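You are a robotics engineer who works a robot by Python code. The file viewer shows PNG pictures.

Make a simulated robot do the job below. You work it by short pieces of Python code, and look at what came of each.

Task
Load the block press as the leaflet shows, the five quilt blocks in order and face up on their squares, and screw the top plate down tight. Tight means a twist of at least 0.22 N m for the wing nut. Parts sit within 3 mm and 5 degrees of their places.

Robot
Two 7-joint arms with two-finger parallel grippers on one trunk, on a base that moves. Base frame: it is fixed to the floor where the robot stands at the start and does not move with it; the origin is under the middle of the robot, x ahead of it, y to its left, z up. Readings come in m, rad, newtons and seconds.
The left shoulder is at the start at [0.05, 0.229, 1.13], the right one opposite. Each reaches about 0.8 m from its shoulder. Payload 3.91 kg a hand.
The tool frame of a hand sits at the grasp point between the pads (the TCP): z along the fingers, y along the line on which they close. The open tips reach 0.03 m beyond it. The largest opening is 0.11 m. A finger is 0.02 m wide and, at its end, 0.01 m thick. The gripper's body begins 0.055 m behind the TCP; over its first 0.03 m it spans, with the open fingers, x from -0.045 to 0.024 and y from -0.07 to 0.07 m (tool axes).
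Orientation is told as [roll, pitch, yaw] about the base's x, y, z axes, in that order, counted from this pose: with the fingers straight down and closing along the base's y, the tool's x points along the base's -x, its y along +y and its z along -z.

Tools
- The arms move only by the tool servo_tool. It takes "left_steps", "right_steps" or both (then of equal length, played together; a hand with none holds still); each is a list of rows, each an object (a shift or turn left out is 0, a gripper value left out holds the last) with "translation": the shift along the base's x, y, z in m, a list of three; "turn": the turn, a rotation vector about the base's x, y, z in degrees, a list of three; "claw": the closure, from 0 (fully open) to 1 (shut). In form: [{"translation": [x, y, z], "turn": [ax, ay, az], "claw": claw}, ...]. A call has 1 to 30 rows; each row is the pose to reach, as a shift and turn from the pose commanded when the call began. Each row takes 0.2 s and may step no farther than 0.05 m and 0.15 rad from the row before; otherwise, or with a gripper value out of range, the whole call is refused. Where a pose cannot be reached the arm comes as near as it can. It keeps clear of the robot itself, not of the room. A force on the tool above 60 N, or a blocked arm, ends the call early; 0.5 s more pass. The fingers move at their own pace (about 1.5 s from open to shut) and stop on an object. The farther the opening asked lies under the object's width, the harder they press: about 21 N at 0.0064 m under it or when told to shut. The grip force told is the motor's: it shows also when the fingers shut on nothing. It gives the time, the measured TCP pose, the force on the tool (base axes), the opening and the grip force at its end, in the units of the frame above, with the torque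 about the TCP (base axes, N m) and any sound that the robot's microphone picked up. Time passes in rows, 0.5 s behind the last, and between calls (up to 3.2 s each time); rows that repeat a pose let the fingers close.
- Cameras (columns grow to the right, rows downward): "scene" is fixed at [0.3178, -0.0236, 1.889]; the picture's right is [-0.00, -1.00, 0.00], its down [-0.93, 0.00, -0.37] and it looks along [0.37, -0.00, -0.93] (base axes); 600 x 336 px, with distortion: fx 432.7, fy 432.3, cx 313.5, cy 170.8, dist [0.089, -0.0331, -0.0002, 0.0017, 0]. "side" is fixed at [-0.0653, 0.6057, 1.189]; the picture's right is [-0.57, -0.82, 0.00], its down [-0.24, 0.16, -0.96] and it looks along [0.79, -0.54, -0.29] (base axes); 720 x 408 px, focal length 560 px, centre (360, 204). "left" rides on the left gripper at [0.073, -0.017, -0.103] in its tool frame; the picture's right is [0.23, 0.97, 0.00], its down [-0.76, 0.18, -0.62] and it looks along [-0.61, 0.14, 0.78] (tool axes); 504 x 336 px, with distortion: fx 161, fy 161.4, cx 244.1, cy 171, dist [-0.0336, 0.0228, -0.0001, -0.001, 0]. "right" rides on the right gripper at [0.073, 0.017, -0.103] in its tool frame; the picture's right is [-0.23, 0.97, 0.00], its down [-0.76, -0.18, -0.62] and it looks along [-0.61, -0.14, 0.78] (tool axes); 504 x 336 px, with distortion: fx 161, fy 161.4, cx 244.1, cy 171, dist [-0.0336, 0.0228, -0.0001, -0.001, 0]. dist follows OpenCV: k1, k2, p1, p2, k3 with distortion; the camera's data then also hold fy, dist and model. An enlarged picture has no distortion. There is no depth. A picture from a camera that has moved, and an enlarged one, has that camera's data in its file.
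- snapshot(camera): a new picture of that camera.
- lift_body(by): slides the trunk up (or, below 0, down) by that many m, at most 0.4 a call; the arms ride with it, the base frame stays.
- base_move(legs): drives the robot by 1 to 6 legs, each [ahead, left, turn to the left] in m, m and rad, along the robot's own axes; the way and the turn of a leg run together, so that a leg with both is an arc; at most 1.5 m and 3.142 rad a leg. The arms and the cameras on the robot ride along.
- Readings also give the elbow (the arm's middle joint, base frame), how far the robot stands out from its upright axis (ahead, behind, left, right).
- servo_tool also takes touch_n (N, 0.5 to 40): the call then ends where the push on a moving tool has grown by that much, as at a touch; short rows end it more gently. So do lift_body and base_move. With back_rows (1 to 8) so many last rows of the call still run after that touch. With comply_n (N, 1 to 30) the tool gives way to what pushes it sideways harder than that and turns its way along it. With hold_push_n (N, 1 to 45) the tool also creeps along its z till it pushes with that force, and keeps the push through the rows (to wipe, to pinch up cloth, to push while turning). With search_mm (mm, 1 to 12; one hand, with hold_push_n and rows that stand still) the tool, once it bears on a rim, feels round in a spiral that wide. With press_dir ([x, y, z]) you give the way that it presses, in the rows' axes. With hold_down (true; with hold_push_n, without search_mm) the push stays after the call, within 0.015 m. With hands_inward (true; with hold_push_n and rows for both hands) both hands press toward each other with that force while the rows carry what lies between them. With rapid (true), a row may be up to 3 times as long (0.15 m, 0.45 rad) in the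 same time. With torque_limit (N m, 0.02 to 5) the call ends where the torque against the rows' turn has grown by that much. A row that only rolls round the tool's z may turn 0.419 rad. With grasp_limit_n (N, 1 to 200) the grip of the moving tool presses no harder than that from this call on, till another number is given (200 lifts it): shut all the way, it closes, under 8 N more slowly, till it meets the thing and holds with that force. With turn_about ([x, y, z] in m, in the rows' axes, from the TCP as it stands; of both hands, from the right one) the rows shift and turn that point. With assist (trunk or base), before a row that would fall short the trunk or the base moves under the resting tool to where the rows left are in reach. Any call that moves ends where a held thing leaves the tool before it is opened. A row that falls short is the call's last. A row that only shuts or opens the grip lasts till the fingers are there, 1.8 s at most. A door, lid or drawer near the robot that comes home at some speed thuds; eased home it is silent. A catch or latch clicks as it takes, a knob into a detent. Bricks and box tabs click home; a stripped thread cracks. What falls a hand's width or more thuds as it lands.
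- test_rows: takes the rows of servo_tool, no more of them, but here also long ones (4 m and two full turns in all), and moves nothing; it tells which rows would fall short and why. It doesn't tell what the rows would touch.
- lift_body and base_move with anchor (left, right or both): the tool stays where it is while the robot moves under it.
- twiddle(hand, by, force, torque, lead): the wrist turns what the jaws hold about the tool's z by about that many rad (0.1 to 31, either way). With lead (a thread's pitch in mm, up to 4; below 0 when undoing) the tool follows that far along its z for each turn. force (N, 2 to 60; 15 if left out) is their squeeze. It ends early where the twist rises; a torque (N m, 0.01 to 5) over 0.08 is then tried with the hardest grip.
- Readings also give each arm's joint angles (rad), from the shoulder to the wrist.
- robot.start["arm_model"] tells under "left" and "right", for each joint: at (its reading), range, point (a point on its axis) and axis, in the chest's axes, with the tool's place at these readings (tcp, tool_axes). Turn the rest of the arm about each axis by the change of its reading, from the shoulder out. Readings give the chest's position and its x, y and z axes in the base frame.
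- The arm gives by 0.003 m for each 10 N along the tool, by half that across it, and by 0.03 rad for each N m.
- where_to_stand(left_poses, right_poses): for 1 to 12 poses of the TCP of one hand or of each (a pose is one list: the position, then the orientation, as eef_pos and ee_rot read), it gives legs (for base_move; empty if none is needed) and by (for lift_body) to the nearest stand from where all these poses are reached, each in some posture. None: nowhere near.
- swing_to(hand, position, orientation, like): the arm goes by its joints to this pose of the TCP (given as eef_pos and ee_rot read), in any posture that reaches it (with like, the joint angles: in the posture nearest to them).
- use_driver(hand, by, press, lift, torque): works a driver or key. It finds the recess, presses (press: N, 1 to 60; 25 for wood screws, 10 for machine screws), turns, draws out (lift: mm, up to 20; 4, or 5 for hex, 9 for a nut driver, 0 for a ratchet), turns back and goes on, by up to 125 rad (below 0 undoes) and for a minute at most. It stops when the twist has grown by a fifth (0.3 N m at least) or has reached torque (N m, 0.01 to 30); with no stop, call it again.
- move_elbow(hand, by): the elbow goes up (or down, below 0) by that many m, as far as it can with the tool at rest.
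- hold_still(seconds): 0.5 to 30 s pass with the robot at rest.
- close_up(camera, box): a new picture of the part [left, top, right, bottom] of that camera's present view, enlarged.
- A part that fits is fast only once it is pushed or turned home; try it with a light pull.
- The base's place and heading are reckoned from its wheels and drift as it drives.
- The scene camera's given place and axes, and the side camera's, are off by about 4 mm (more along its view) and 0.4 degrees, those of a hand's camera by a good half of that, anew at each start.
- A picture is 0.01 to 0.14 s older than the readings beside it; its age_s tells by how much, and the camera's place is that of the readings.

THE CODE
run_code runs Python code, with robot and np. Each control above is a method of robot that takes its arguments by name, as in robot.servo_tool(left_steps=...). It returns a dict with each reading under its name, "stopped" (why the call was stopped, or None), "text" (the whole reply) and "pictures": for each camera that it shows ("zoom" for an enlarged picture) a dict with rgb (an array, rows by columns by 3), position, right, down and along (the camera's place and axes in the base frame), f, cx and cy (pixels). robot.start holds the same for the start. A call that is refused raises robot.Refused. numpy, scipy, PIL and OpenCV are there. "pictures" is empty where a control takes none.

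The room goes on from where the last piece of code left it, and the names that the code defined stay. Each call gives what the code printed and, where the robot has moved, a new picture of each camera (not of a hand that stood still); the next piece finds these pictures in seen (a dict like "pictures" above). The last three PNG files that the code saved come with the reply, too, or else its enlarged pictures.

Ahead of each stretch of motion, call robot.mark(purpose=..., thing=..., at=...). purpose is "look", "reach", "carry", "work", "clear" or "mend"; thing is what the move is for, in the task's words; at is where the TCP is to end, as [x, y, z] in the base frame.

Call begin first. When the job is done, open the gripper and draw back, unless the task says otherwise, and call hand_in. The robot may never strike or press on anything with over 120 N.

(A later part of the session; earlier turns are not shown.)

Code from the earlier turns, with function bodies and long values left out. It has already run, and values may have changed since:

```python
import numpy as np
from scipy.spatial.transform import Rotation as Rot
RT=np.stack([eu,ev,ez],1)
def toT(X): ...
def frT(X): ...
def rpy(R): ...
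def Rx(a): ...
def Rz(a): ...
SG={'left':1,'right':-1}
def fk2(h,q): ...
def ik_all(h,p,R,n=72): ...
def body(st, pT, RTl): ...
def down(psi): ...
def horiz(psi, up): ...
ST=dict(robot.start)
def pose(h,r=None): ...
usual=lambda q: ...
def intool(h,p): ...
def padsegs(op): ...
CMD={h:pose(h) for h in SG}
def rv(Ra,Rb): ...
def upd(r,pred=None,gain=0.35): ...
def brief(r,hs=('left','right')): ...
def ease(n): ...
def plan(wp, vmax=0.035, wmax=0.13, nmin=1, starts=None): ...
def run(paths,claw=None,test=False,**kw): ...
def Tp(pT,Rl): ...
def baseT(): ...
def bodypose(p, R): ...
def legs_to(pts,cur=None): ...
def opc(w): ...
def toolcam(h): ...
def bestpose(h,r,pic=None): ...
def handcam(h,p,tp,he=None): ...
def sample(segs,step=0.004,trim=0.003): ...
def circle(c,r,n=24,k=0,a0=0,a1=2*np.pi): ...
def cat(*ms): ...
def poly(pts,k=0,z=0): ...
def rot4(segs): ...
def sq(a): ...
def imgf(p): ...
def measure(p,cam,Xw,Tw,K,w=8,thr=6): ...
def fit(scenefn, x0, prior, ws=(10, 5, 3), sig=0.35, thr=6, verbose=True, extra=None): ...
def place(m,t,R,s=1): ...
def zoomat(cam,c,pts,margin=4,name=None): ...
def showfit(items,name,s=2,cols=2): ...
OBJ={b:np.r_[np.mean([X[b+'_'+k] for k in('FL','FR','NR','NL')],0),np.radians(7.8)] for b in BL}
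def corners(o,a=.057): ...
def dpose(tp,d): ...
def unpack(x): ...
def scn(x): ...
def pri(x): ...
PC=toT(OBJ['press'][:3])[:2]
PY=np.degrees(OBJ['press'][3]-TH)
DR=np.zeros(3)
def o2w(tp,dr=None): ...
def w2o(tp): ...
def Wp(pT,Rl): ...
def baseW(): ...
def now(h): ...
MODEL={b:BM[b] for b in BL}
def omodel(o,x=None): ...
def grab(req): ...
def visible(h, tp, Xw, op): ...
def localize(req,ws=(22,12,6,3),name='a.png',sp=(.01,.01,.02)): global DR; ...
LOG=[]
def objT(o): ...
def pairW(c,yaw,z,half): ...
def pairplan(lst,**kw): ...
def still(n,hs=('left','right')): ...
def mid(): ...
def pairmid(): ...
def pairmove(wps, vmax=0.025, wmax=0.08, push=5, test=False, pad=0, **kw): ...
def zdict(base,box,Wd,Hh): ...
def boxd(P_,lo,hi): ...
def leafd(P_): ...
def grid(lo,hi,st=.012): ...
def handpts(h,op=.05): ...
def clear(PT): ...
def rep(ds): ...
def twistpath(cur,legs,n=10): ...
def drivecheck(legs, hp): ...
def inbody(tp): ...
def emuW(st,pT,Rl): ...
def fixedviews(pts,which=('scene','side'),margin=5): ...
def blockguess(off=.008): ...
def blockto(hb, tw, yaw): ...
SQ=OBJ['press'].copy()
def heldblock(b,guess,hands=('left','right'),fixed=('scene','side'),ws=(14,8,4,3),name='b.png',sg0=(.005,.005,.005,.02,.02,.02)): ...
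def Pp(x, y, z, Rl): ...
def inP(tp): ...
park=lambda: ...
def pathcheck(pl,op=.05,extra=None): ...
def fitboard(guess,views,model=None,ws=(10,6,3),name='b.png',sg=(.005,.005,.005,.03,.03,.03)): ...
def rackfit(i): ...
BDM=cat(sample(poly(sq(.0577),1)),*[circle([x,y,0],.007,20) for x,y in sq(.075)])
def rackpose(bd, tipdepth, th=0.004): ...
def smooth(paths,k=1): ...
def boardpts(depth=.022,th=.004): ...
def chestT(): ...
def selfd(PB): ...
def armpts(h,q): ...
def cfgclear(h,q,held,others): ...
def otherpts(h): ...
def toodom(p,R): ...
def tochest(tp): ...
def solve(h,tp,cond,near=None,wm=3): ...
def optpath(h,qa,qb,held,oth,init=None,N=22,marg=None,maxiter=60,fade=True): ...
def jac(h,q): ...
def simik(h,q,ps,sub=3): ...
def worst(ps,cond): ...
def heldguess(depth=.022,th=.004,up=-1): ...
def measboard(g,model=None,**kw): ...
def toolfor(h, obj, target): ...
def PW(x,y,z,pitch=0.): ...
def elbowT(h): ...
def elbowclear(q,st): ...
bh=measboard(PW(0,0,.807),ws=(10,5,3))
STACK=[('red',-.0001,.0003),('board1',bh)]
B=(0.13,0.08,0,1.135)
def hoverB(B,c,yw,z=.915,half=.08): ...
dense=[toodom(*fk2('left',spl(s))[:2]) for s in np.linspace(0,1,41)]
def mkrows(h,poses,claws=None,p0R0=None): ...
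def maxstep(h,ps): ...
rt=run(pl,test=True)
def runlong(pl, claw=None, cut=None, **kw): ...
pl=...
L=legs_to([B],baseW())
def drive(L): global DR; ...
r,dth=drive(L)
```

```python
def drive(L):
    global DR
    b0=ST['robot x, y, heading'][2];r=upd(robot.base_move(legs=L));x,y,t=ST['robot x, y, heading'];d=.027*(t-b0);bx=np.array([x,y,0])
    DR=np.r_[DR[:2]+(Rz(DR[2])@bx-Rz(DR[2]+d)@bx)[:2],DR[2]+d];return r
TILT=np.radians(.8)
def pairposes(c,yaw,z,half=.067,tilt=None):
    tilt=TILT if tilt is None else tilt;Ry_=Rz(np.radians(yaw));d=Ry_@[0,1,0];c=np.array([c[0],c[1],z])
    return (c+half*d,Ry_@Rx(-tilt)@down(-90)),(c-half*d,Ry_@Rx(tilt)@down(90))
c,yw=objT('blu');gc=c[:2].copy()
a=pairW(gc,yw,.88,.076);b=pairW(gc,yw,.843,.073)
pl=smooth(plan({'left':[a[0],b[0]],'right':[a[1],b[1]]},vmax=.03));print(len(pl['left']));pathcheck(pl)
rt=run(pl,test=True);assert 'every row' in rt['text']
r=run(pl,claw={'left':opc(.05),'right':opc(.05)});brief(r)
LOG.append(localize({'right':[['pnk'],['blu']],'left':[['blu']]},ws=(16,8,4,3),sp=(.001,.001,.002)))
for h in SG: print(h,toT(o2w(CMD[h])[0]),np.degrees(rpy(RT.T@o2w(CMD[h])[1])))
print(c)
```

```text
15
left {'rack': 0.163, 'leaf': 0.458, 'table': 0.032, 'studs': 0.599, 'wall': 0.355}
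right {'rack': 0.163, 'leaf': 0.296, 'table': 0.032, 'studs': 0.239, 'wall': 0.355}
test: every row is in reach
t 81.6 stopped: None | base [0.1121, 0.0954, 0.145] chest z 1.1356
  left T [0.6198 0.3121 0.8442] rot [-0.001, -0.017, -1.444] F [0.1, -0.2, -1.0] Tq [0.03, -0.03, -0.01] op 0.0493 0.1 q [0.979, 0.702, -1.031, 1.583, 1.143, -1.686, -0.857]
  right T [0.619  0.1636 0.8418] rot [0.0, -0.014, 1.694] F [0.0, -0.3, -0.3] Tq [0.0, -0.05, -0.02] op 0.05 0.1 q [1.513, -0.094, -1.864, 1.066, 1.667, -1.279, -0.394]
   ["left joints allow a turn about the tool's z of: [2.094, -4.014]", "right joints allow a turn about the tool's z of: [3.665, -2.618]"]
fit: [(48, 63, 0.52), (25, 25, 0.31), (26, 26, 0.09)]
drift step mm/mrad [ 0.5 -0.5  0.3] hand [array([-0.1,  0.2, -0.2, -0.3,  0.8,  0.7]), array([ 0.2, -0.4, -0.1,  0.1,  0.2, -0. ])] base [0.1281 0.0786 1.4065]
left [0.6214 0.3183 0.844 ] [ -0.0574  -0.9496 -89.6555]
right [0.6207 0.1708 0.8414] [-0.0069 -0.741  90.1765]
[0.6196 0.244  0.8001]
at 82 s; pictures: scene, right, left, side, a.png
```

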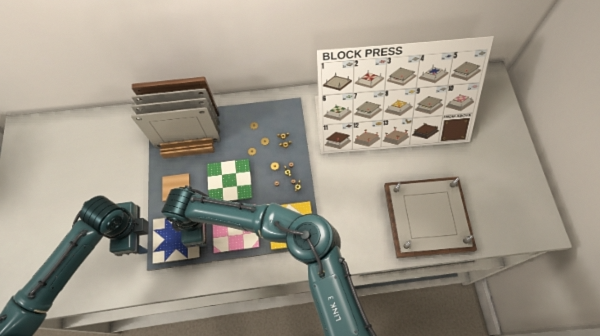

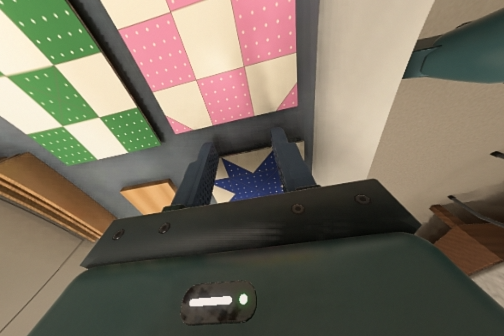

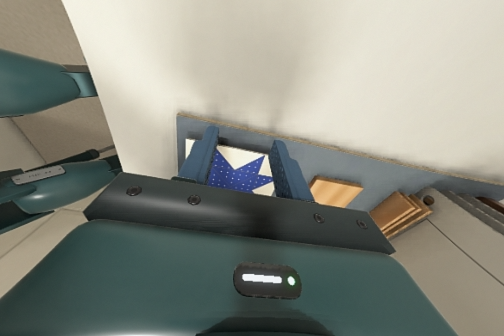

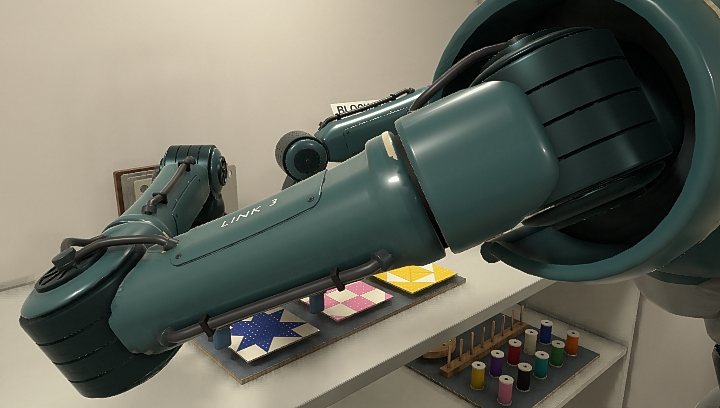

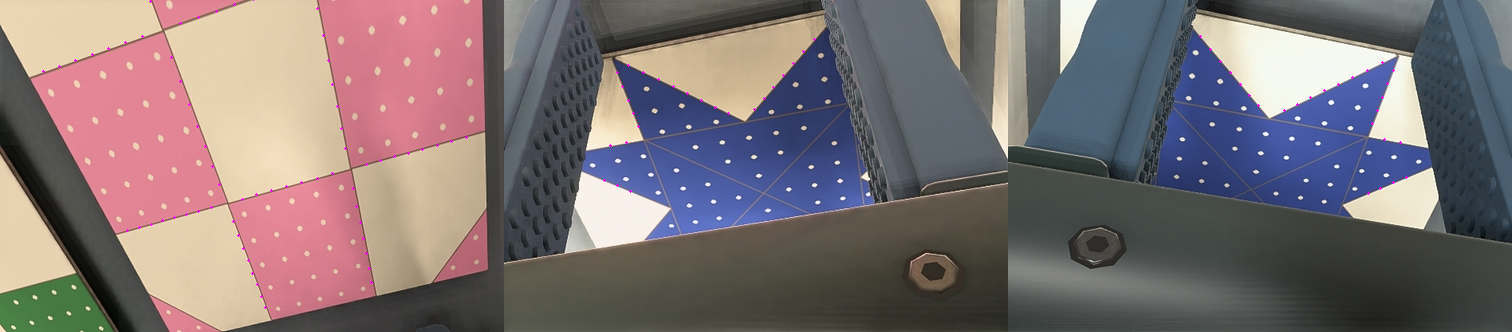

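```python
ZG=.8238
pl=pairplan([(gc,yw,ZG,.072),(gc,yw,ZG,.0678)],vmax=.008)
r=run(pl);brief(r)
robot.mark(purpose='work',thing='blue star quilt block',at=list(map(float,pairW(gc,yw,ZG,.067)[0][0])))
r=run(still(5),hands_inward=True,hold_push_n=13,turn_about=mid());brief(r)
for h in SG: CMD[h]=bestpose(h,ST,now(h)[0]);print(h,toT(o2w(CMD[h])[0]),np.degrees(rpy(RT.T@o2w(CMD[h])[1])))
hb=heldblock('blu',(OBJ['blu'][:3],Rz(OBJ['blu'][3])),fixed=('scene',))
```

```text
t 83.3 stopped: None | base [0.1121, 0.0954, 0.145] chest z 1.1356
  left T [0.6166 0.3048 0.8235] rot [-0.002, -0.017, -1.452] F [-0.3, -0.5, -0.4] Tq [-0.01, 0.03, 0.0] op 0.0493 0.0 q [0.944, 0.686, -1.051, 1.576, 1.112, -1.646, -0.853]
  right T [0.6181 0.1693 0.825 ] rot [0.0, -0.014, 1.694] F [0.3, 0.7, 0.8] Tq [-0.01, -0.01, 0.03] op 0.05 0.0 q [1.477, -0.119, -1.873, 1.023, 1.648, -1.264, -0.405]
   ["left joints allow a turn about the tool's z of: [2.094, -4.189]", "right joints allow a turn about the tool's z of: [3.491, -2.443]"]
t 84.5 stopped: None | base [0.1122, 0.0954, 0.145] chest z 1.1356
  left T [0.6162 0.3045 0.8226] rot [-0.001, 0.004, -1.45] F [-1.2, 13.0, 1.1] Tq [0.31, 0.03, -0.06] op 0.0493 0.1 q [0.949, 0.675, -1.058, 1.574, 1.096, -1.66, -0.838]
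  right T [0.6188 0.1707 0.8245] rot [0.0, 0.007, 1.692] F [1.3, -13.2, 1.8] Tq [-0.34, 0.01, 0.04] op 0.05 0.1 q [1.473, -0.143, -1.871, 0.988, 1.646, -1.285, -0.414]
   ["left joints allow a turn about the tool's z of: [2.269, -4.189]", "right joints allow a turn about the tool's z of: [3.316, -2.443]"]
left [0.6176 0.3105 0.8224] [ -0.1172   0.262  -89.8806]
right [0.6209 0.1778 0.8248] [-0.0337  0.3782 90.0646]
fit: [(62, 70, 0.18), (18, 18, 0.05), (20, 20, 0.09)]
block [0.62   0.2437 0.8006] rpy [-0.12 -0.29  0.11] sd [0.12 0.17 0.48] hands [ 0.3 -1.   0.4 -0.1 -0.  -0.4  0.1  0.8 -0.3 -0.7 -0.2  0.8]
at 85 s; pictures: scene, right, left, side, b.png
```

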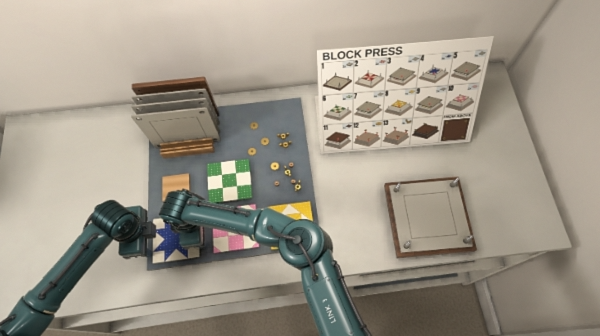

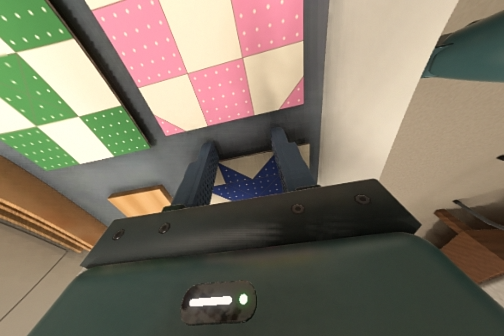

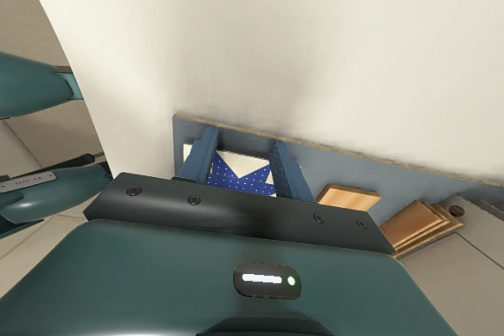

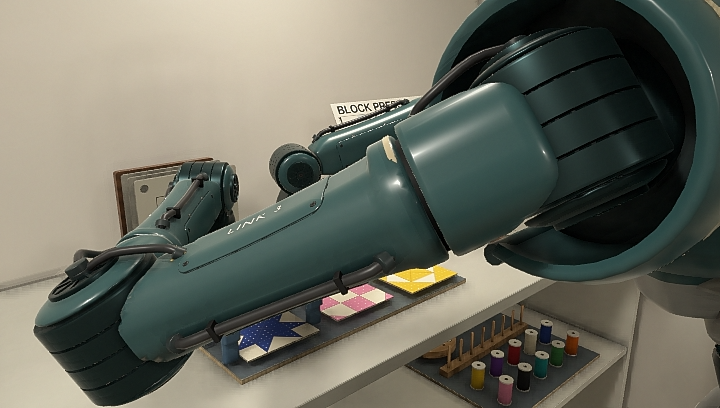

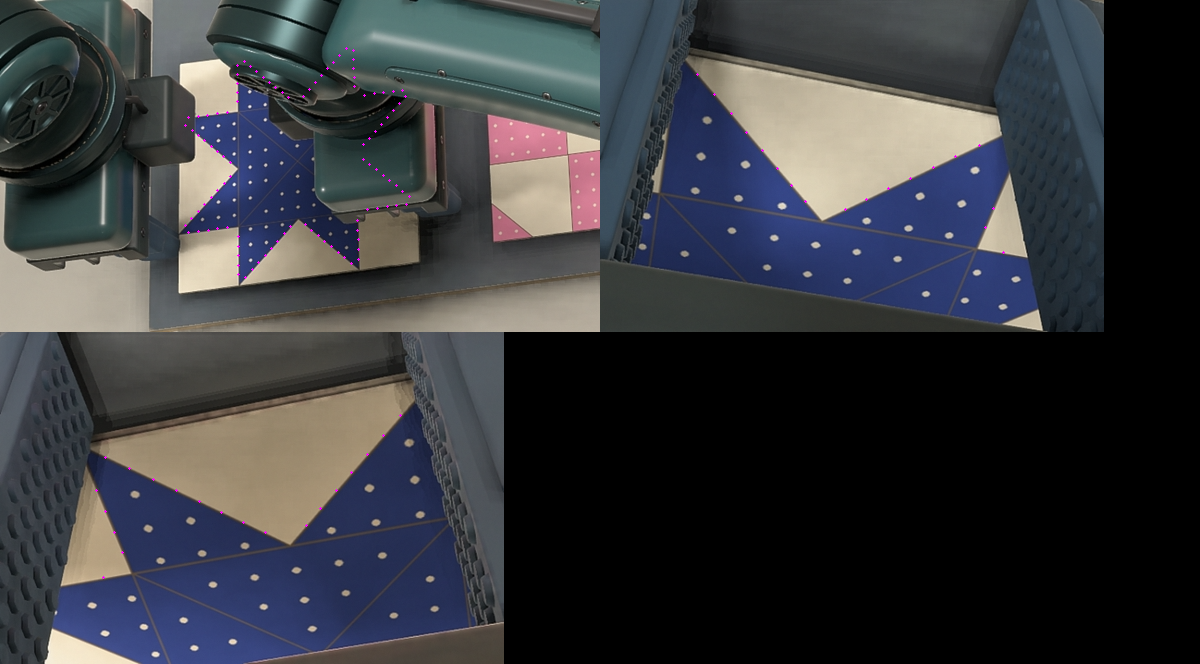

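```python
def evalA(st,i):
    a=Rz(np.radians(PY))[:2,0];o={}
    def bb(h,pT,Rl,cond):
        Q=ik_all(h,*body(st,pT,Rl),72);Q=Q[[cond(q) for q in Q]] if len(Q) else Q
        return None if not len(Q) else Q[Q[:,7].argmax()].round(2)
    o['blkR']=bb('right',[*(PC-.067*a),.835],down(PY),usual)
    o['rack']=bb('left',[.86+.027*i,.21,1.03],down(90),usual)
    o['put']=bb('left',[*(PC-.098*a),.82+.007*i],horiz(PY,1),usual)
    return o
for st in [(0.15,-0.11,-52,1.135),(0.14,-0.11,-48,1.135),(0.14,-0.14,-50,1.135),(0.13,-0.11,-45,1.135)]:
    print(st,body(st,[*PC,0],np.eye(3))[0][:2])
    for k,v in evalA(st,1).items(): print('  ',k,v)
print(inbody((pairmid(),np.eye(3)))[0])
```

```text
(0.15, -0.11, -52, 1.135) [0.508  0.1666]
   blkR [ 1.29 -0.17 -1.54  1.03  1.3  -1.5   0.34  0.23]
   rack [ 0.14  1.97 -0.77  0.82  2.28 -1.45  1.49  0.56]
   put [ 0.22 -0.12 -0.87  1.36 -1.49 -1.75 -0.03  0.26]
(0.14, -0.11, -48, 1.135) [0.5251 0.1382]
   blkR [ 1.32 -0.1  -1.56  1.07  1.33 -1.48  0.38  0.3 ]
   rack [-0.27  1.96 -0.41  0.7   2.34 -1.47  1.47  0.52]
   put [ 0.27 -0.14 -0.93  1.31 -1.43 -1.74 -0.01  0.27]
(0.14, -0.14, -50, 1.135) [0.497  0.1757]
   blkR [ 1.28 -0.19 -1.54  1.05  1.28 -1.51  0.41  0.21]
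   rack [-0.18  1.9  -0.5   0.57  2.32 -1.52  1.36  0.49]
   put [ 0.12 -0.1  -0.82  1.47 -1.56 -1.66 -0.05  0.3 ]
(0.13, -0.11, -45, 1.135) [0.5387 0.1176]
   blkR [ 1.33 -0.06 -1.58  1.08  1.36 -1.46  0.4   0.34]
   rack [-0.63  1.98 -0.05  0.54  2.35 -1.52  1.44  0.49]
   put [ 0.33 -0.14 -0.99  1.26 -1.37 -1.73  0.01  0.26]
[0.495  0.1535 0.8236]
at 85 s; pictures: none, as the robot has not moved
```

```python
A=(0.155,-0.11,-53,1.135)
def carrypose(A,z=.915):
    p=body((*A[:3],0),[*PC,z],np.eye(3))[0];tg=bodypose(p,np.eye(3))[0]
    cur=np.degrees(rpy(inbody(CMD['left'])[1])[2]+rpy(inbody(CMD['right'])[1])[2])/2
    return tg,np.radians(PY-90-A[2]-cur)
tg,dy=carrypose(A);print(tg-pairmid(),np.degrees(dy))
w=[(pairmid()+[0,0,.028],0.),(tg,dy)]
rt=pairmove(w,test=True);assert 'every row' in rt['text']
robot.mark(purpose='carry',thing='blue star quilt block',at=list(map(float,frT([*PC,.838]))))
r=pairmove(w,vmax=.012,wmax=.05,push=13);brief(r)
L=legs_to([A],baseW());drivecheck(L,{h:inbody(CMD[h]) for h in SG})
L2=legs_to([(0.125,-0.015,-26),A],baseW());drivecheck(L2,{h:inbody(CMD[h]) for h in SG})
```

```text
[0.0044 0.0188 0.0914] -37.75957126580539
test: every row is in reach
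t 88.8 stopped: None | base [0.1121, 0.0954, 0.145] chest z 1.1356
  left T [0.6598 0.3097 0.9141] rot [-0.002, 0.01, -2.106] F [8.0, 11.7, 0.2] Tq [0.29, -0.17, 0.05] op 0.0493 0.1 q [1.187, 0.628, -1.063, 1.442, 1.213, -1.791, -1.555]
  right T [0.58   0.204  0.9143] rot [-0.001, 0.009, 1.035] F [-8.0, -12.2, -1.7] Tq [-0.31, 0.2, 0.13] op 0.0502 0.3 q [1.621, -0.161, -1.754, 1.141, 1.702, -1.424, 0.398]
   ["left joints allow a turn about the tool's z of: [1.396, -4.538]", "right joints allow a turn about the tool's z of: [2.618, -3.316]"]
{'rack': 0.037, 'leaf': 0.077, 'table': 0.103, 'studs': 0.032, 'wall': 0.189}
knee clearance 0.038
{'rack': 0.049, 'leaf': 0.097, 'table': 0.103, 'studs': 0.028, 'wall': 0.221}
knee clearance 0.05
at 89 s; pictures: scene, right, left, side
```

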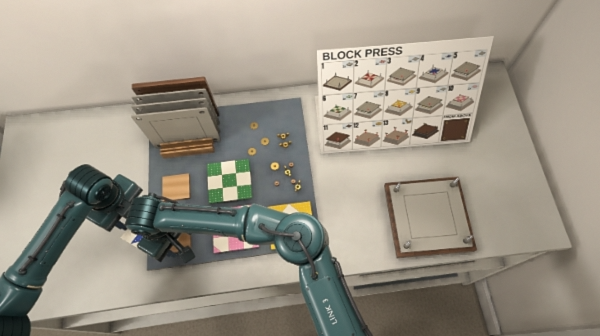

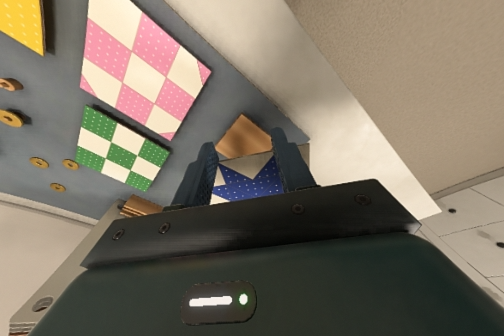

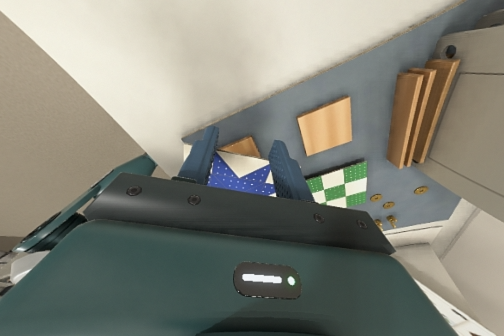

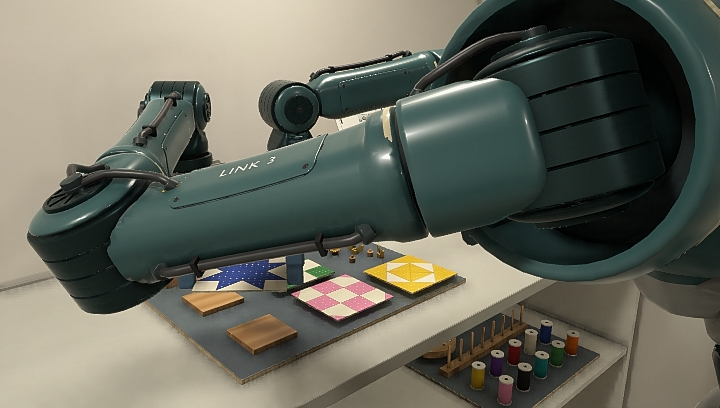

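```python
def scaled(L): return [[a,l,t/1.027] for a,l,t in L]
r=drive(scaled(L));brief(r);print(baseW())
MODEL['board']=BDM;OBJ['board']=np.r_[bh[0],Rot.from_matrix(bh[1]).as_euler('xyz')[2]]
MODEL['board']=cat(BDM,sample(poly(sq(.09),0),trim=.01))
def blockguess(off=0.):
    (pl_,Rl),(pr_,Rr)=o2w(CMD['left']),o2w(CMD['right']);yw=rpy(Rl)[2]+np.pi/2;R=Rz(yw)
    return (pl_+pr_)/2+R@[off,0,-(ZG-.8)],R
LOG.append(localize({'left':[['board']],'right':[['yel']]},ws=(24,12,6,3)))
hb=heldblock('blu',blockguess());print(toT(blockguess()[0]))
```

```text
t 91.6 stopped: None | base [0.1756, -0.0845, -0.743] chest z 1.1355
  left T [ 0.6706 -0.3754  0.9157] rot [-0.001, 0.008, -2.989] F [13.3, 1.0, 1.2] Tq [0.02, -0.31, -0.02] op 0.0493 0.1 q [1.187, 0.628, -1.063, 1.443, 1.213, -1.792, -1.555]
  right T [ 0.5384 -0.3803  0.9141] rot [0.002, 0.009, 0.151] F [-13.2, -1.7, -0.2] Tq [-0.05, 0.36, 0.08] op 0.0502 0.2 q [1.621, -0.161, -1.754, 1.143, 1.702, -1.424, 0.398]
[  0.1695  -0.1076 -50.8459]
fit: [(99, 104, 0.13), (35, 54, 0.23)]
drift step mm/mrad [-0.8 -1.3 11.9] hand [array([ 0.1,  0.4, -0.1,  0. , -0.4,  0.3]), array([-0.1, -0.4,  0.2,  0.3,  0.3, -0.5])] base [  0.1685  -0.1088 -50.1654]
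fit: [(67, 76, 0.22), (85, 85, 0.12), (18, 18, 0.07), (21, 21, 0.11)]
block [ 0.6118 -0.3776  0.8907] rpy [  1.73  -0.08 -88.99] sd [0.05 0.05 0.03] hands [-0.8 -0.1 -0.5  0.4 -0.3 -0.3  1.3  1.1 -0.9  0.7  0.7  0.4]
[ 0.6118 -0.3776  0.8909]
at 92 s; pictures: scene, right, left, side, a.png, b.png
```

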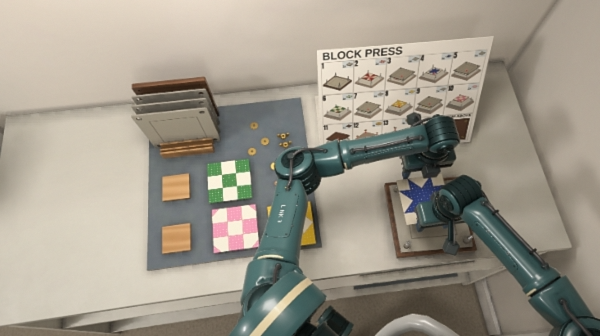

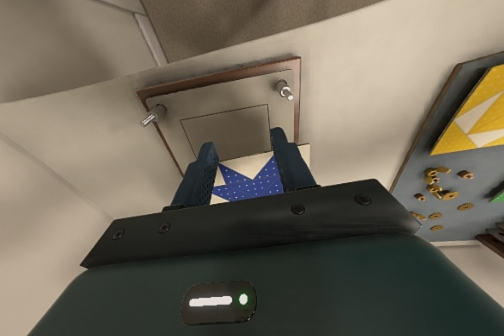

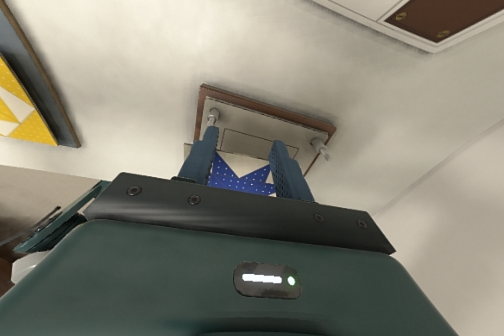

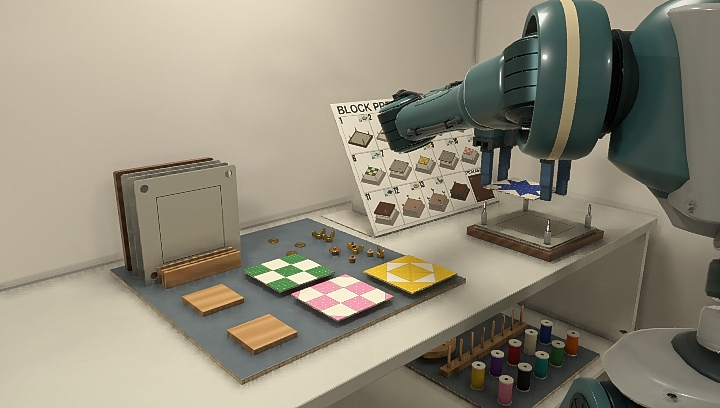

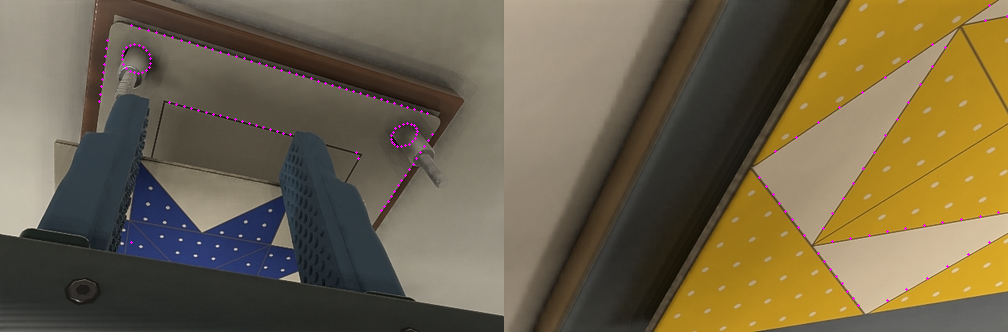

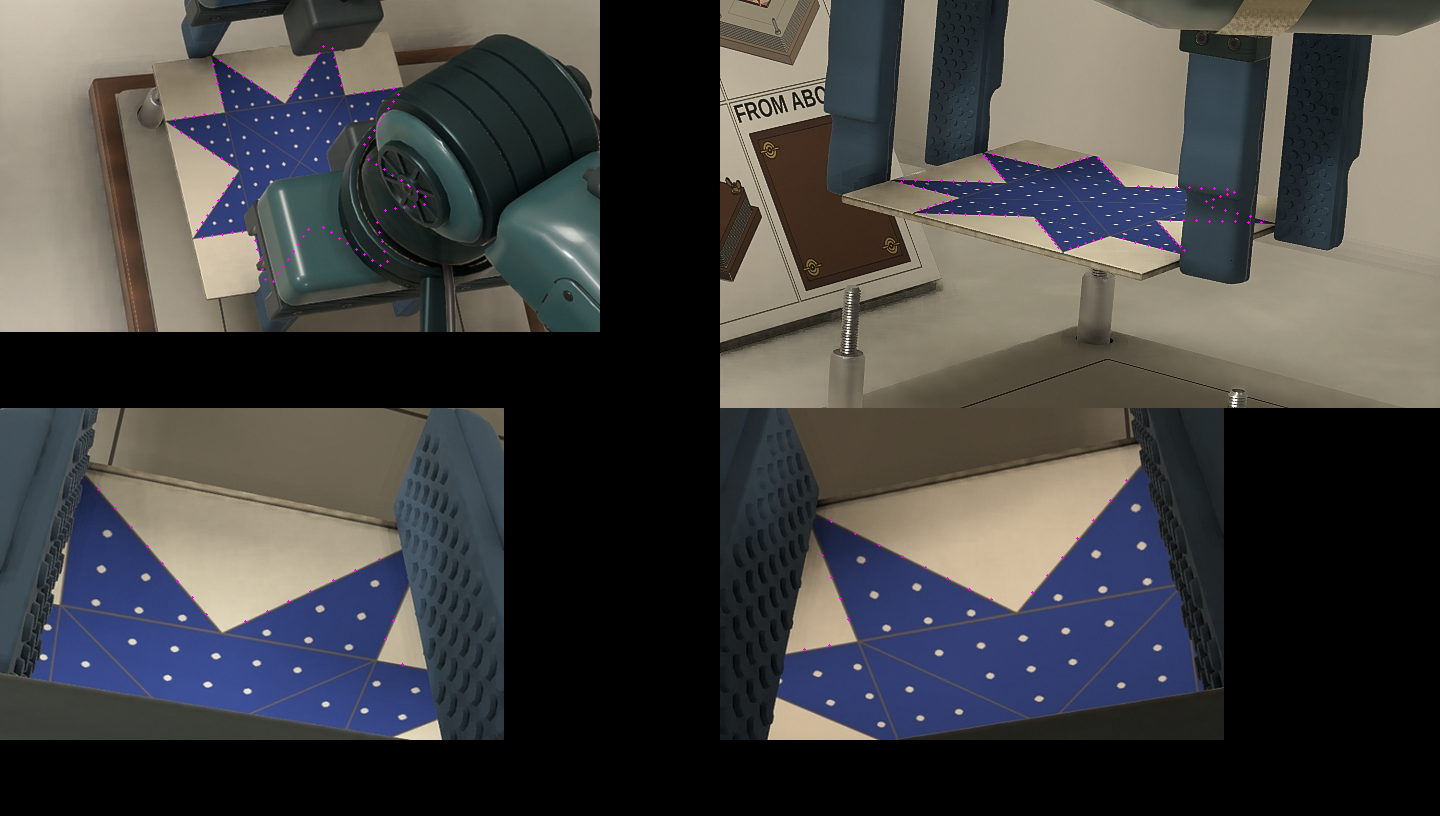

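```python
def tgtxy(dx=0.0002): return ((SQ[:2]+OBJ['board'][:2])/2+dx*np.array([np.cos(SQ[3]),np.sin(SQ[3])]))
zt=OBJ['board'][2];T_=tgtxy()
w=[blockto(hb,[*T_,.876],SQ[3]),blockto(hb,[*T_,zt+.0115],SQ[3])]
rt=pairmove(w,test=True);assert 'every row' in rt['text']
r=pairmove(w,vmax=.009,push=13);brief(r)
def blockerr(hb): 
    p=Rz(SQ[3]).T@(hb[0]-[SQ[0],SQ[1],0]);y=(Rot.from_matrix(hb[1]).as_euler('xyz')[2]-SQ[3]+np.pi/4)%(np.pi/2)-np.pi/4;print('block in press axes',p,'yaw',round(np.degrees(y),2))
hb=heldblock('blu',blockguess());blockerr(hb)
for h in SG: print(h,inP(o2w(CMD[h])))
```

```text
test: every row is in reach
t 94.7 stopped: None | base [0.1756, -0.0848, -0.743] chest z 1.1345
  left T [ 0.6543 -0.4085  0.8441] rot [-0.001, 0.007, -3.042] F [13.1, 0.1, -0.4] Tq [-0.04, -0.32, 0.01] op 0.0493 0.0 q [1.11, 0.506, -1.127, 1.299, 1.122, -1.649, -1.618]
  right T [ 0.5206 -0.408   0.8428] rot [0.0, 0.004, 0.094] F [-13.2, -2.0, 0.0] Tq [0.02, 0.35, 0.05] op 0.0502 0.2 q [1.492, -0.087, -1.82, 1.169, 1.597, -1.321, 0.426]
   ["left joints allow a turn about the tool's z of: [1.396, -5.061]", "right joints allow a turn about the tool's z of: [2.618, -3.316]"]
fit: [(65, 79, 0.16), (80, 82, 0.12), (18, 18, 0.09), (21, 21, 0.13)]
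block [ 0.5937 -0.4084  0.8189] rpy [  1.86  -0.13 -92.02] sd [0.04 0.05 0.04] hands [-1.  -0.4 -0.1  0.2 -0.1 -0.6  1.   0.9 -1.2  0.4  0.8  1.2]
block in press axes [-0.0003 -0.0007  0.8189] yaw 0.05
left (array([0.0667, 0.0019, 0.8436]), array([  -0.0498,    0.4519, -179.8568]))
right (array([-0.0667, -0.0026,  0.8423]), array([ 0.0492,  0.318 , -0.0888]))
at 95 s; pictures: scene, right, left, side, b.png
```

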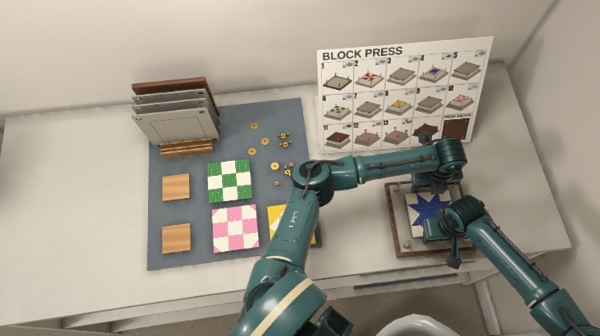

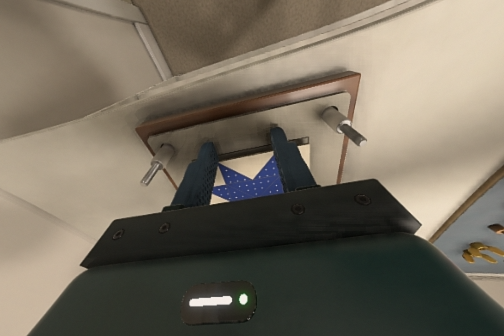

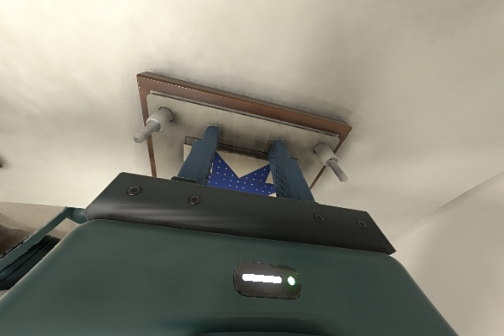

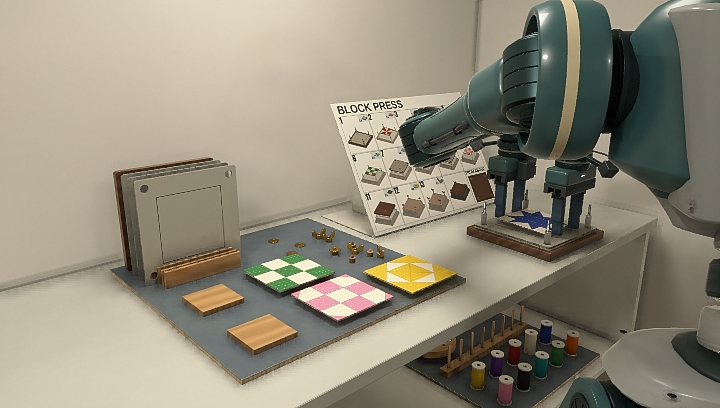

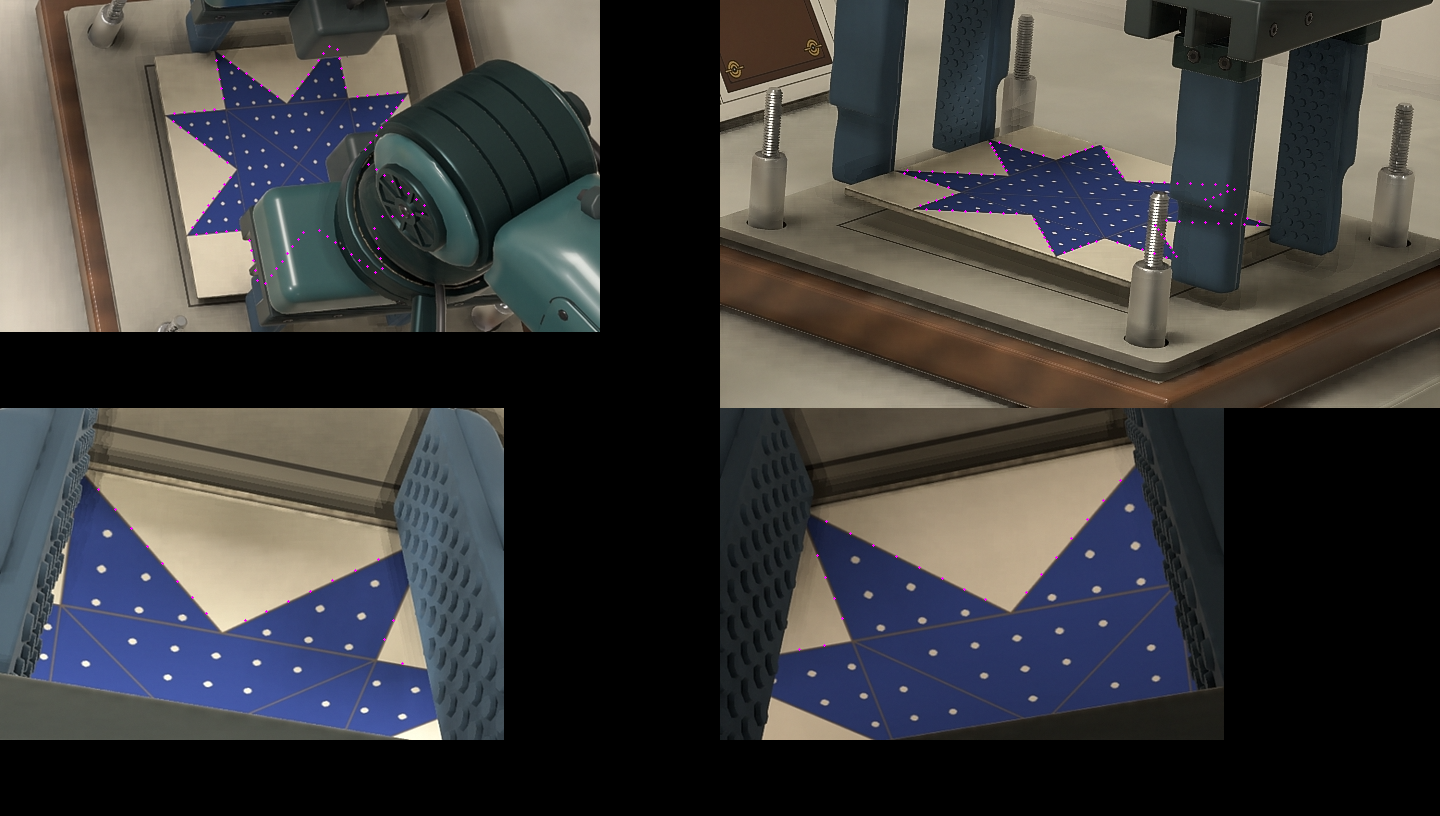

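```python
def release(dxy,dzl,dzr):
    Ro=Rz(SQ[3]-DR[2]);out={}
    for h,s,dz in(('left',1,dzl),('right',-1,dzr)):
        t,R=CMD[h];d=np.array([*dxy,dz]);ps=[(t+Ro@(d*f),R) for f in(.5,1)]
        ps+=[(t+Ro@(d+[s*o,0,0]),R) for o in(.001,.002,.003,.004,.0065)];out[h]=ps
    return run(out)
r=release((.0002,.0008),-.0056,-.0034);brief(r)
hb=heldblock('blu',(np.r_[T_,zt+.003],Rz(SQ[3])));blockerr(hb)
for h in SG: print(h,inP(o2w(CMD[h])))
```

```text
t 96.8 stopped: None | base [0.1756, -0.0848, -0.743] chest z 1.1345
  left T [ 0.6535 -0.4093  0.8365] rot [-0.001, -0.009, -3.051] F [-0.4, 2.3, 2.8] Tq [-0.01, -0.03, 0.05] op 0.049 0.1 q [1.101, 0.503, -1.126, 1.276, 1.131, -1.639, -1.644]
  right T [ 0.519  -0.4075  0.8405] rot [-0.002, -0.017, 0.095] F [-0.6, -0.2, 0.2] Tq [0.01, -0.03, -0.02] op 0.0497 0.0 q [1.491, -0.072, -1.824, 1.199, 1.576, -1.299, 0.449]
   ["left joints allow a turn about the tool's z of: [1.396, -5.411]", "right joints allow a turn about the tool's z of: [2.443, -3.316]"]
fit: [(67, 80, 0.17), (75, 81, 0.1), (17, 17, 0.07), (22, 22, 0.18)]
block [ 0.5941 -0.4078  0.8096] rpy [-0.1  -0.01 -2.39] sd [0.04 0.05 0.04] hands [ 0.1  1.3 -0.5  0.7 -0.5 -0.   1.   1.5 -1.7  1.5  1.4  0.2]
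block in press axes [ 0.     -0.0001  0.8096] yaw -0.32
left (array([0.0662, 0.0008, 0.8365]), array([ -0.0573,  -0.5157, 179.67  ]))
right (array([-0.0683, -0.0026,  0.8405]), array([-0.1146, -0.974 , -0.0774]))
at 97 s; pictures: scene, left, side, b.png
```

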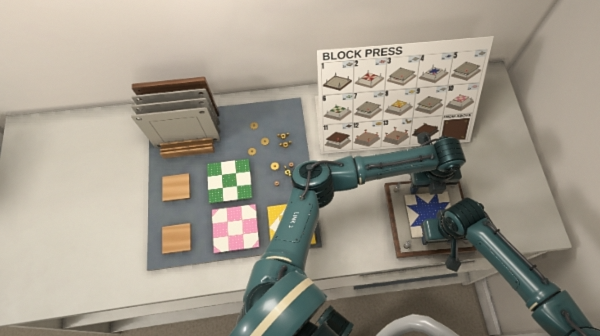

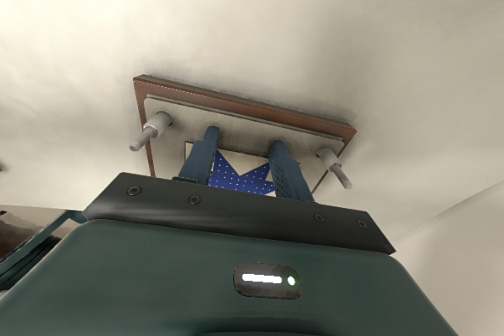

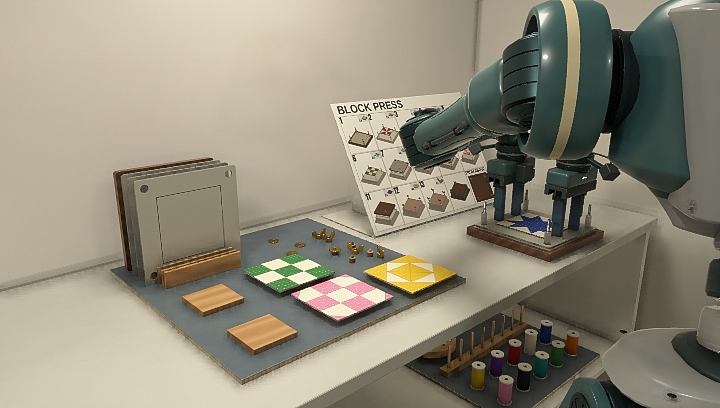

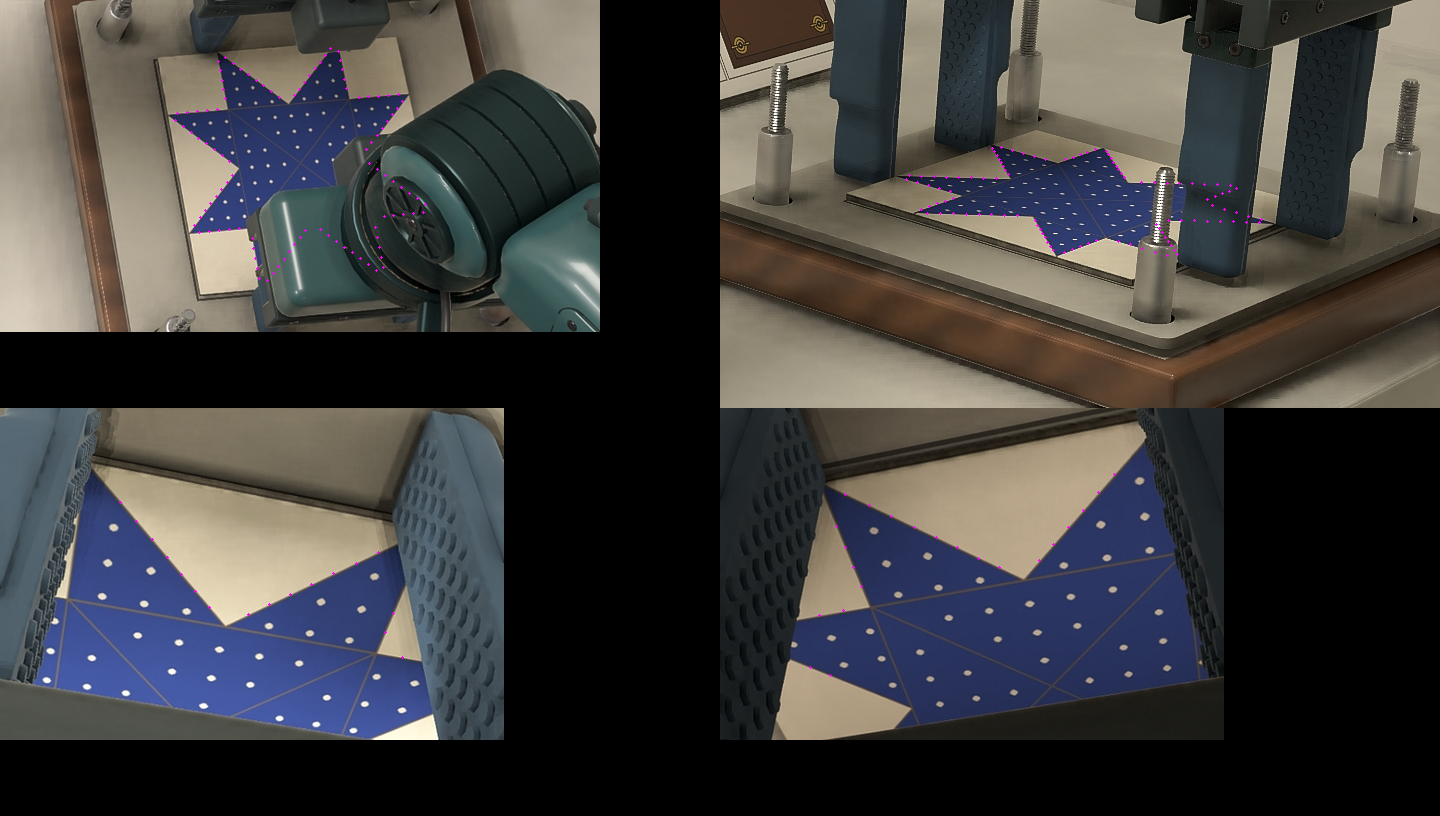

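```python
STACK.append(('blu',0,-.0001))
def rackpose(bd,tipdepth,th=.004,sgn=1):
    t,R=bd;p=t+R@[0,.09-tipdepth+.03,-th/2];z=-R[:,1];y=sgn*R[:,2];return w2o((p,np.stack([np.cross(y,z),y,z],1)))
bd=rackfit(1)
def torack(bd,th=.004):
    Ro=Rz(SQ[3]-DR[2]);(tl,Rl),(tr,Rr)=CMD['left'],CMD['right']
    hov=rackpose(bd,-.022,th);hT=toT(o2w(hov)[0])
    wl=[(tl+Ro@[.004,0,.006],Rl),Pp(.076,0,.884,down(182)),Pp(.076,.05,.93,down(205)),Wp([.68,-.17,1.0],down(270)),Wp([.73,.02,1.03],down(340)),Wp([hT[0]-.03,.18,1.04],down(430)),hov]
    wr=[(tr+Ro@[-.004,0,.006],Rr),Pp(-.076,0,.884,down(0)),Pp(-.13,-.01,.93,down(8)),park(),park(),park(),park()]
    return wl,wr
wl,wr=torack(bd)
pl=smooth(plan({'left':wl,'right':wr},vmax=.036,wmax=.14));print(len(pl['left']));pathcheck(pl)
q0=np.array(ST['left_joint angles']);Qs=simik('left',q0,pl['left']);c_,Bm=chestT()
for q in Qs[::4]: print(q.round(2),(Bm@fk2('left',q)[2]+c_).round(2))
gp=rackpose(bd,.022);up=(gp[0]+[0,0,.05],gp[1]);back=w2o((o2w(up)[0]+frT([-.085,-.02,.01]),o2w(up)[1]))
Q2=simik('left',Qs[-1],[gp,up,back],6);print(Q2.round(2))
```

```text
fit: [(290, 339, 0.32), (202, 304, 0.63)]
board [0.8846 0.2093 0.8778] [-0.0139 -0.0189 -0.0017]
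39
left {'rack': 0.021, 'leaf': 0.093, 'table': 0.035, 'studs': 0.019, 'wall': 0.088}
right {'rack': 0.538, 'leaf': 0.265, 'table': 0.039, 'studs': 0.03, 'wall': 0.165}
[ 1.12  0.5  -1.12  1.28  1.14 -1.66 -1.64] [ 0.64 -0.11  1.02]
[ 1.16  0.62 -1.02  1.46  1.2  -1.82 -1.28] [ 0.66 -0.08  1.04]
[ 1.08  0.85 -0.87  1.76  1.31 -1.93 -0.7 ] [ 0.67 -0.01  1.05]
[ 0.99  1.13 -0.72  1.97  1.47 -1.95 -0.18] [0.67 0.08 1.07]
[ 0.87  1.49 -0.62  2.06  1.65 -1.82  0.2 ] [0.64 0.17 1.12]
[ 0.85  1.87 -0.74  2.03  1.81 -1.6   0.44] [0.57 0.23 1.2 ]
[ 0.87  2.05 -0.87  1.89  1.87 -1.53  0.69] [0.54 0.25 1.23]
[ 0.82  2.06 -0.9   1.66  1.89 -1.52  1.  ] [0.54 0.25 1.23]
[ 0.74  2.01 -0.88  1.37  1.9  -1.54  1.3 ] [0.55 0.24 1.23]
[ 0.62  1.88 -0.79  1.03  1.86 -1.57  1.6 ] [0.58 0.22 1.21]
[[ 0.62  1.82 -0.91  0.97  1.9  -1.46  1.65]
 [ 0.58  1.84 -0.72  0.93  1.82 -1.6   1.65]
 [ 0.79  2.16 -1.05  1.47  1.99 -1.46  1.84]]
at 97 s; pictures: none, as the robot has not moved
```

```python
def parkpts():
    Q=solve('right',park(),usual,near=np.array([1.95,.93,-1.83,2.11,1.79,-1.5,-.43]),wm=0)[:7];p,R,_,_=fk2('right',Q);return np.r_[handpts('right')[::6]@R.T+p,armpts('right',Q)]
def swingplan(qa,zh,depth=.022,th=.004,init=None,verbose=True):
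    hover=Pp(-.12+depth,0,zh,horiz(0,1));q1=solve('left',hover,usual)[:7]
    held=np.r_[handpts('left',th)[::4],boardpts(depth,th)];oth=parkpts()
    init=init if init is not None else [[1.3,1.8,-1.4,1.9,1.4,-1.0,1.6],[1.4,1.0,-1.6,2.0,0,-1.1,1.0],[.9,.2,-1.2,1.7,-.9,-1.6,.2]]
    via,spl=optpath('left',qa,q1,held,oth,init,maxiter=30)
    dense=[toodom(*fk2('left',spl(s))[:2]) for s in np.linspace(0,1,41)]
    if verbose:
        Qs=simik('left',qa,dense[1:],2);c_,Bm=chestT()
        for i in range(3,40,4):
            q=Qs[i];tp=o2w(dense[i+1]);print(toT(tp[0]).round(2),toT(tp[1][:,2]).round(2),q.round(2),(Bm@fk2('left',q)[2]+c_).round(2),{k:round(float(v),3) for k,v in cfgclear('left',q,held,oth).items()})
    return dense,via
dense,viaP=swingplan(Q2[-1],.885);print(viaP)
print(len(plan({'left':dense},vmax=.04,wmax=.145,starts={'left':back})['left']))
```

```text
[0.76 0.05 1.07] [ 0.05 -0.09 -1.  ] [ 0.81  2.15 -0.8   1.83  2.   -1.47  1.92] [0.51 0.25 1.25] {'rack': 0.047, 'leaf': 0.155, 'table': 0.065, 'studs': 0.291, 'wall': 0.205, 'arm': 0.231, 'self': 0.339, 'other': 0.602}
[ 0.73 -0.03  1.12] [ 0.36 -0.08 -0.93] [ 0.77  2.13 -0.48  2.13  1.8  -1.42  1.97] [0.52 0.24 1.26] {'rack': 0.093, 'leaf': 0.132, 'table': 0.115, 'studs': 0.237, 'wall': 0.185, 'arm': 0.319, 'self': 0.228, 'other': 0.509}
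[ 0.73 -0.13  1.16] [ 0.72 -0.21 -0.66] [ 0.43  2.06 -0.05  2.29  1.37 -1.3   1.99] [0.56 0.21 1.27] {'rack': 0.271, 'leaf': 0.056, 'table': 0.171, 'studs': 0.222, 'wall': 0.109, 'arm': 0.331, 'self': 0.165, 'other': 0.403}
[ 0.73 -0.25  1.18] [ 0.85 -0.42 -0.32] [-0.11  2.24  0.29  2.32  0.81 -1.12  2.18] [0.59 0.12 1.33] {'rack': 0.374, 'leaf': 0.081, 'table': 0.228, 'studs': 0.237, 'wall': 0.108, 'arm': 0.344, 'self': 0.146, 'other': 0.327}
[ 0.72 -0.33  1.16] [ 0.88 -0.46 -0.12] [-0.48  2.55  0.44  2.23  0.54 -1.27  2.32] [ 0.59 -0.    1.36] {'rack': 0.423, 'leaf': 0.069, 'table': 0.236, 'studs': 0.217, 'wall': 0.143, 'arm': 0.278, 'self': 0.172, 'other': 0.275}
[ 0.69 -0.4   1.14] [ 0.9  -0.42 -0.05] [-0.87  2.57  0.78  2.07  0.49 -1.59  1.93] [ 0.63 -0.06  1.3 ] {'rack': 0.467, 'leaf': 0.052, 'table': 0.223, 'studs': 0.191, 'wall': 0.158, 'arm': 0.233, 'self': 0.195, 'other': 0.23}
[ 0.66 -0.45  1.11] [ 0.93 -0.36  0.03] [-1.15  2.57  1.08  1.91  0.32 -1.86  1.46] [ 0.65 -0.09  1.24] {'rack': 0.494, 'leaf': 0.049, 'table': 0.225, 'studs': 0.186, 'wall': 0.128, 'arm': 0.223, 'self': 0.23, 'other': 0.218}
[ 0.62 -0.47  1.07] [ 0.95 -0.28  0.1 ] [-1.15  2.57  1.01  1.86  0.35 -2.01  1.34] [ 0.66 -0.09  1.23] {'rack': 0.433, 'leaf': 0.046, 'table': 0.217, 'studs': 0.172, 'wall': 0.105, 'arm': 0.21, 'self': 0.241, 'other': 0.233}
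[ 0.56 -0.46  0.98] [ 0.98 -0.19  0.08] [-1.15  2.57  0.87  1.89  0.64 -2.01  1.52] [ 0.66 -0.09  1.23] {'rack': 0.34, 'leaf': 0.0, 'table': 0.158, 'studs': 0.117, 'wall': 0.091, 'arm': 0.171, 'self': 0.229, 'other': 0.242}
[ 0.5  -0.4   0.89] [ 1.   -0.04  0.  ] [-1.15  2.57  0.8   1.89  1.29 -2.01  1.88] [ 0.66 -0.09  1.23] {'rack': 0.212, 'leaf': 0.008, 'table': 0.037, 'studs': 0.108, 'wall': 0.141, 'arm': 0.154, 'self': 0.227, 'other': 0.225}
[[ 1.3296  1.6871 -0.7028  2.2295  1.4067 -1.82    1.9511]
 [ 0.9334  0.7688 -0.6338  2.2294 -0.0274 -1.6619  1.0486]
 [ 1.0469  0.3196 -1.1289  1.7908 -0.6085 -1.7901  0.5034]]
34
at 97 s; pictures: none, as the robot has not moved
```

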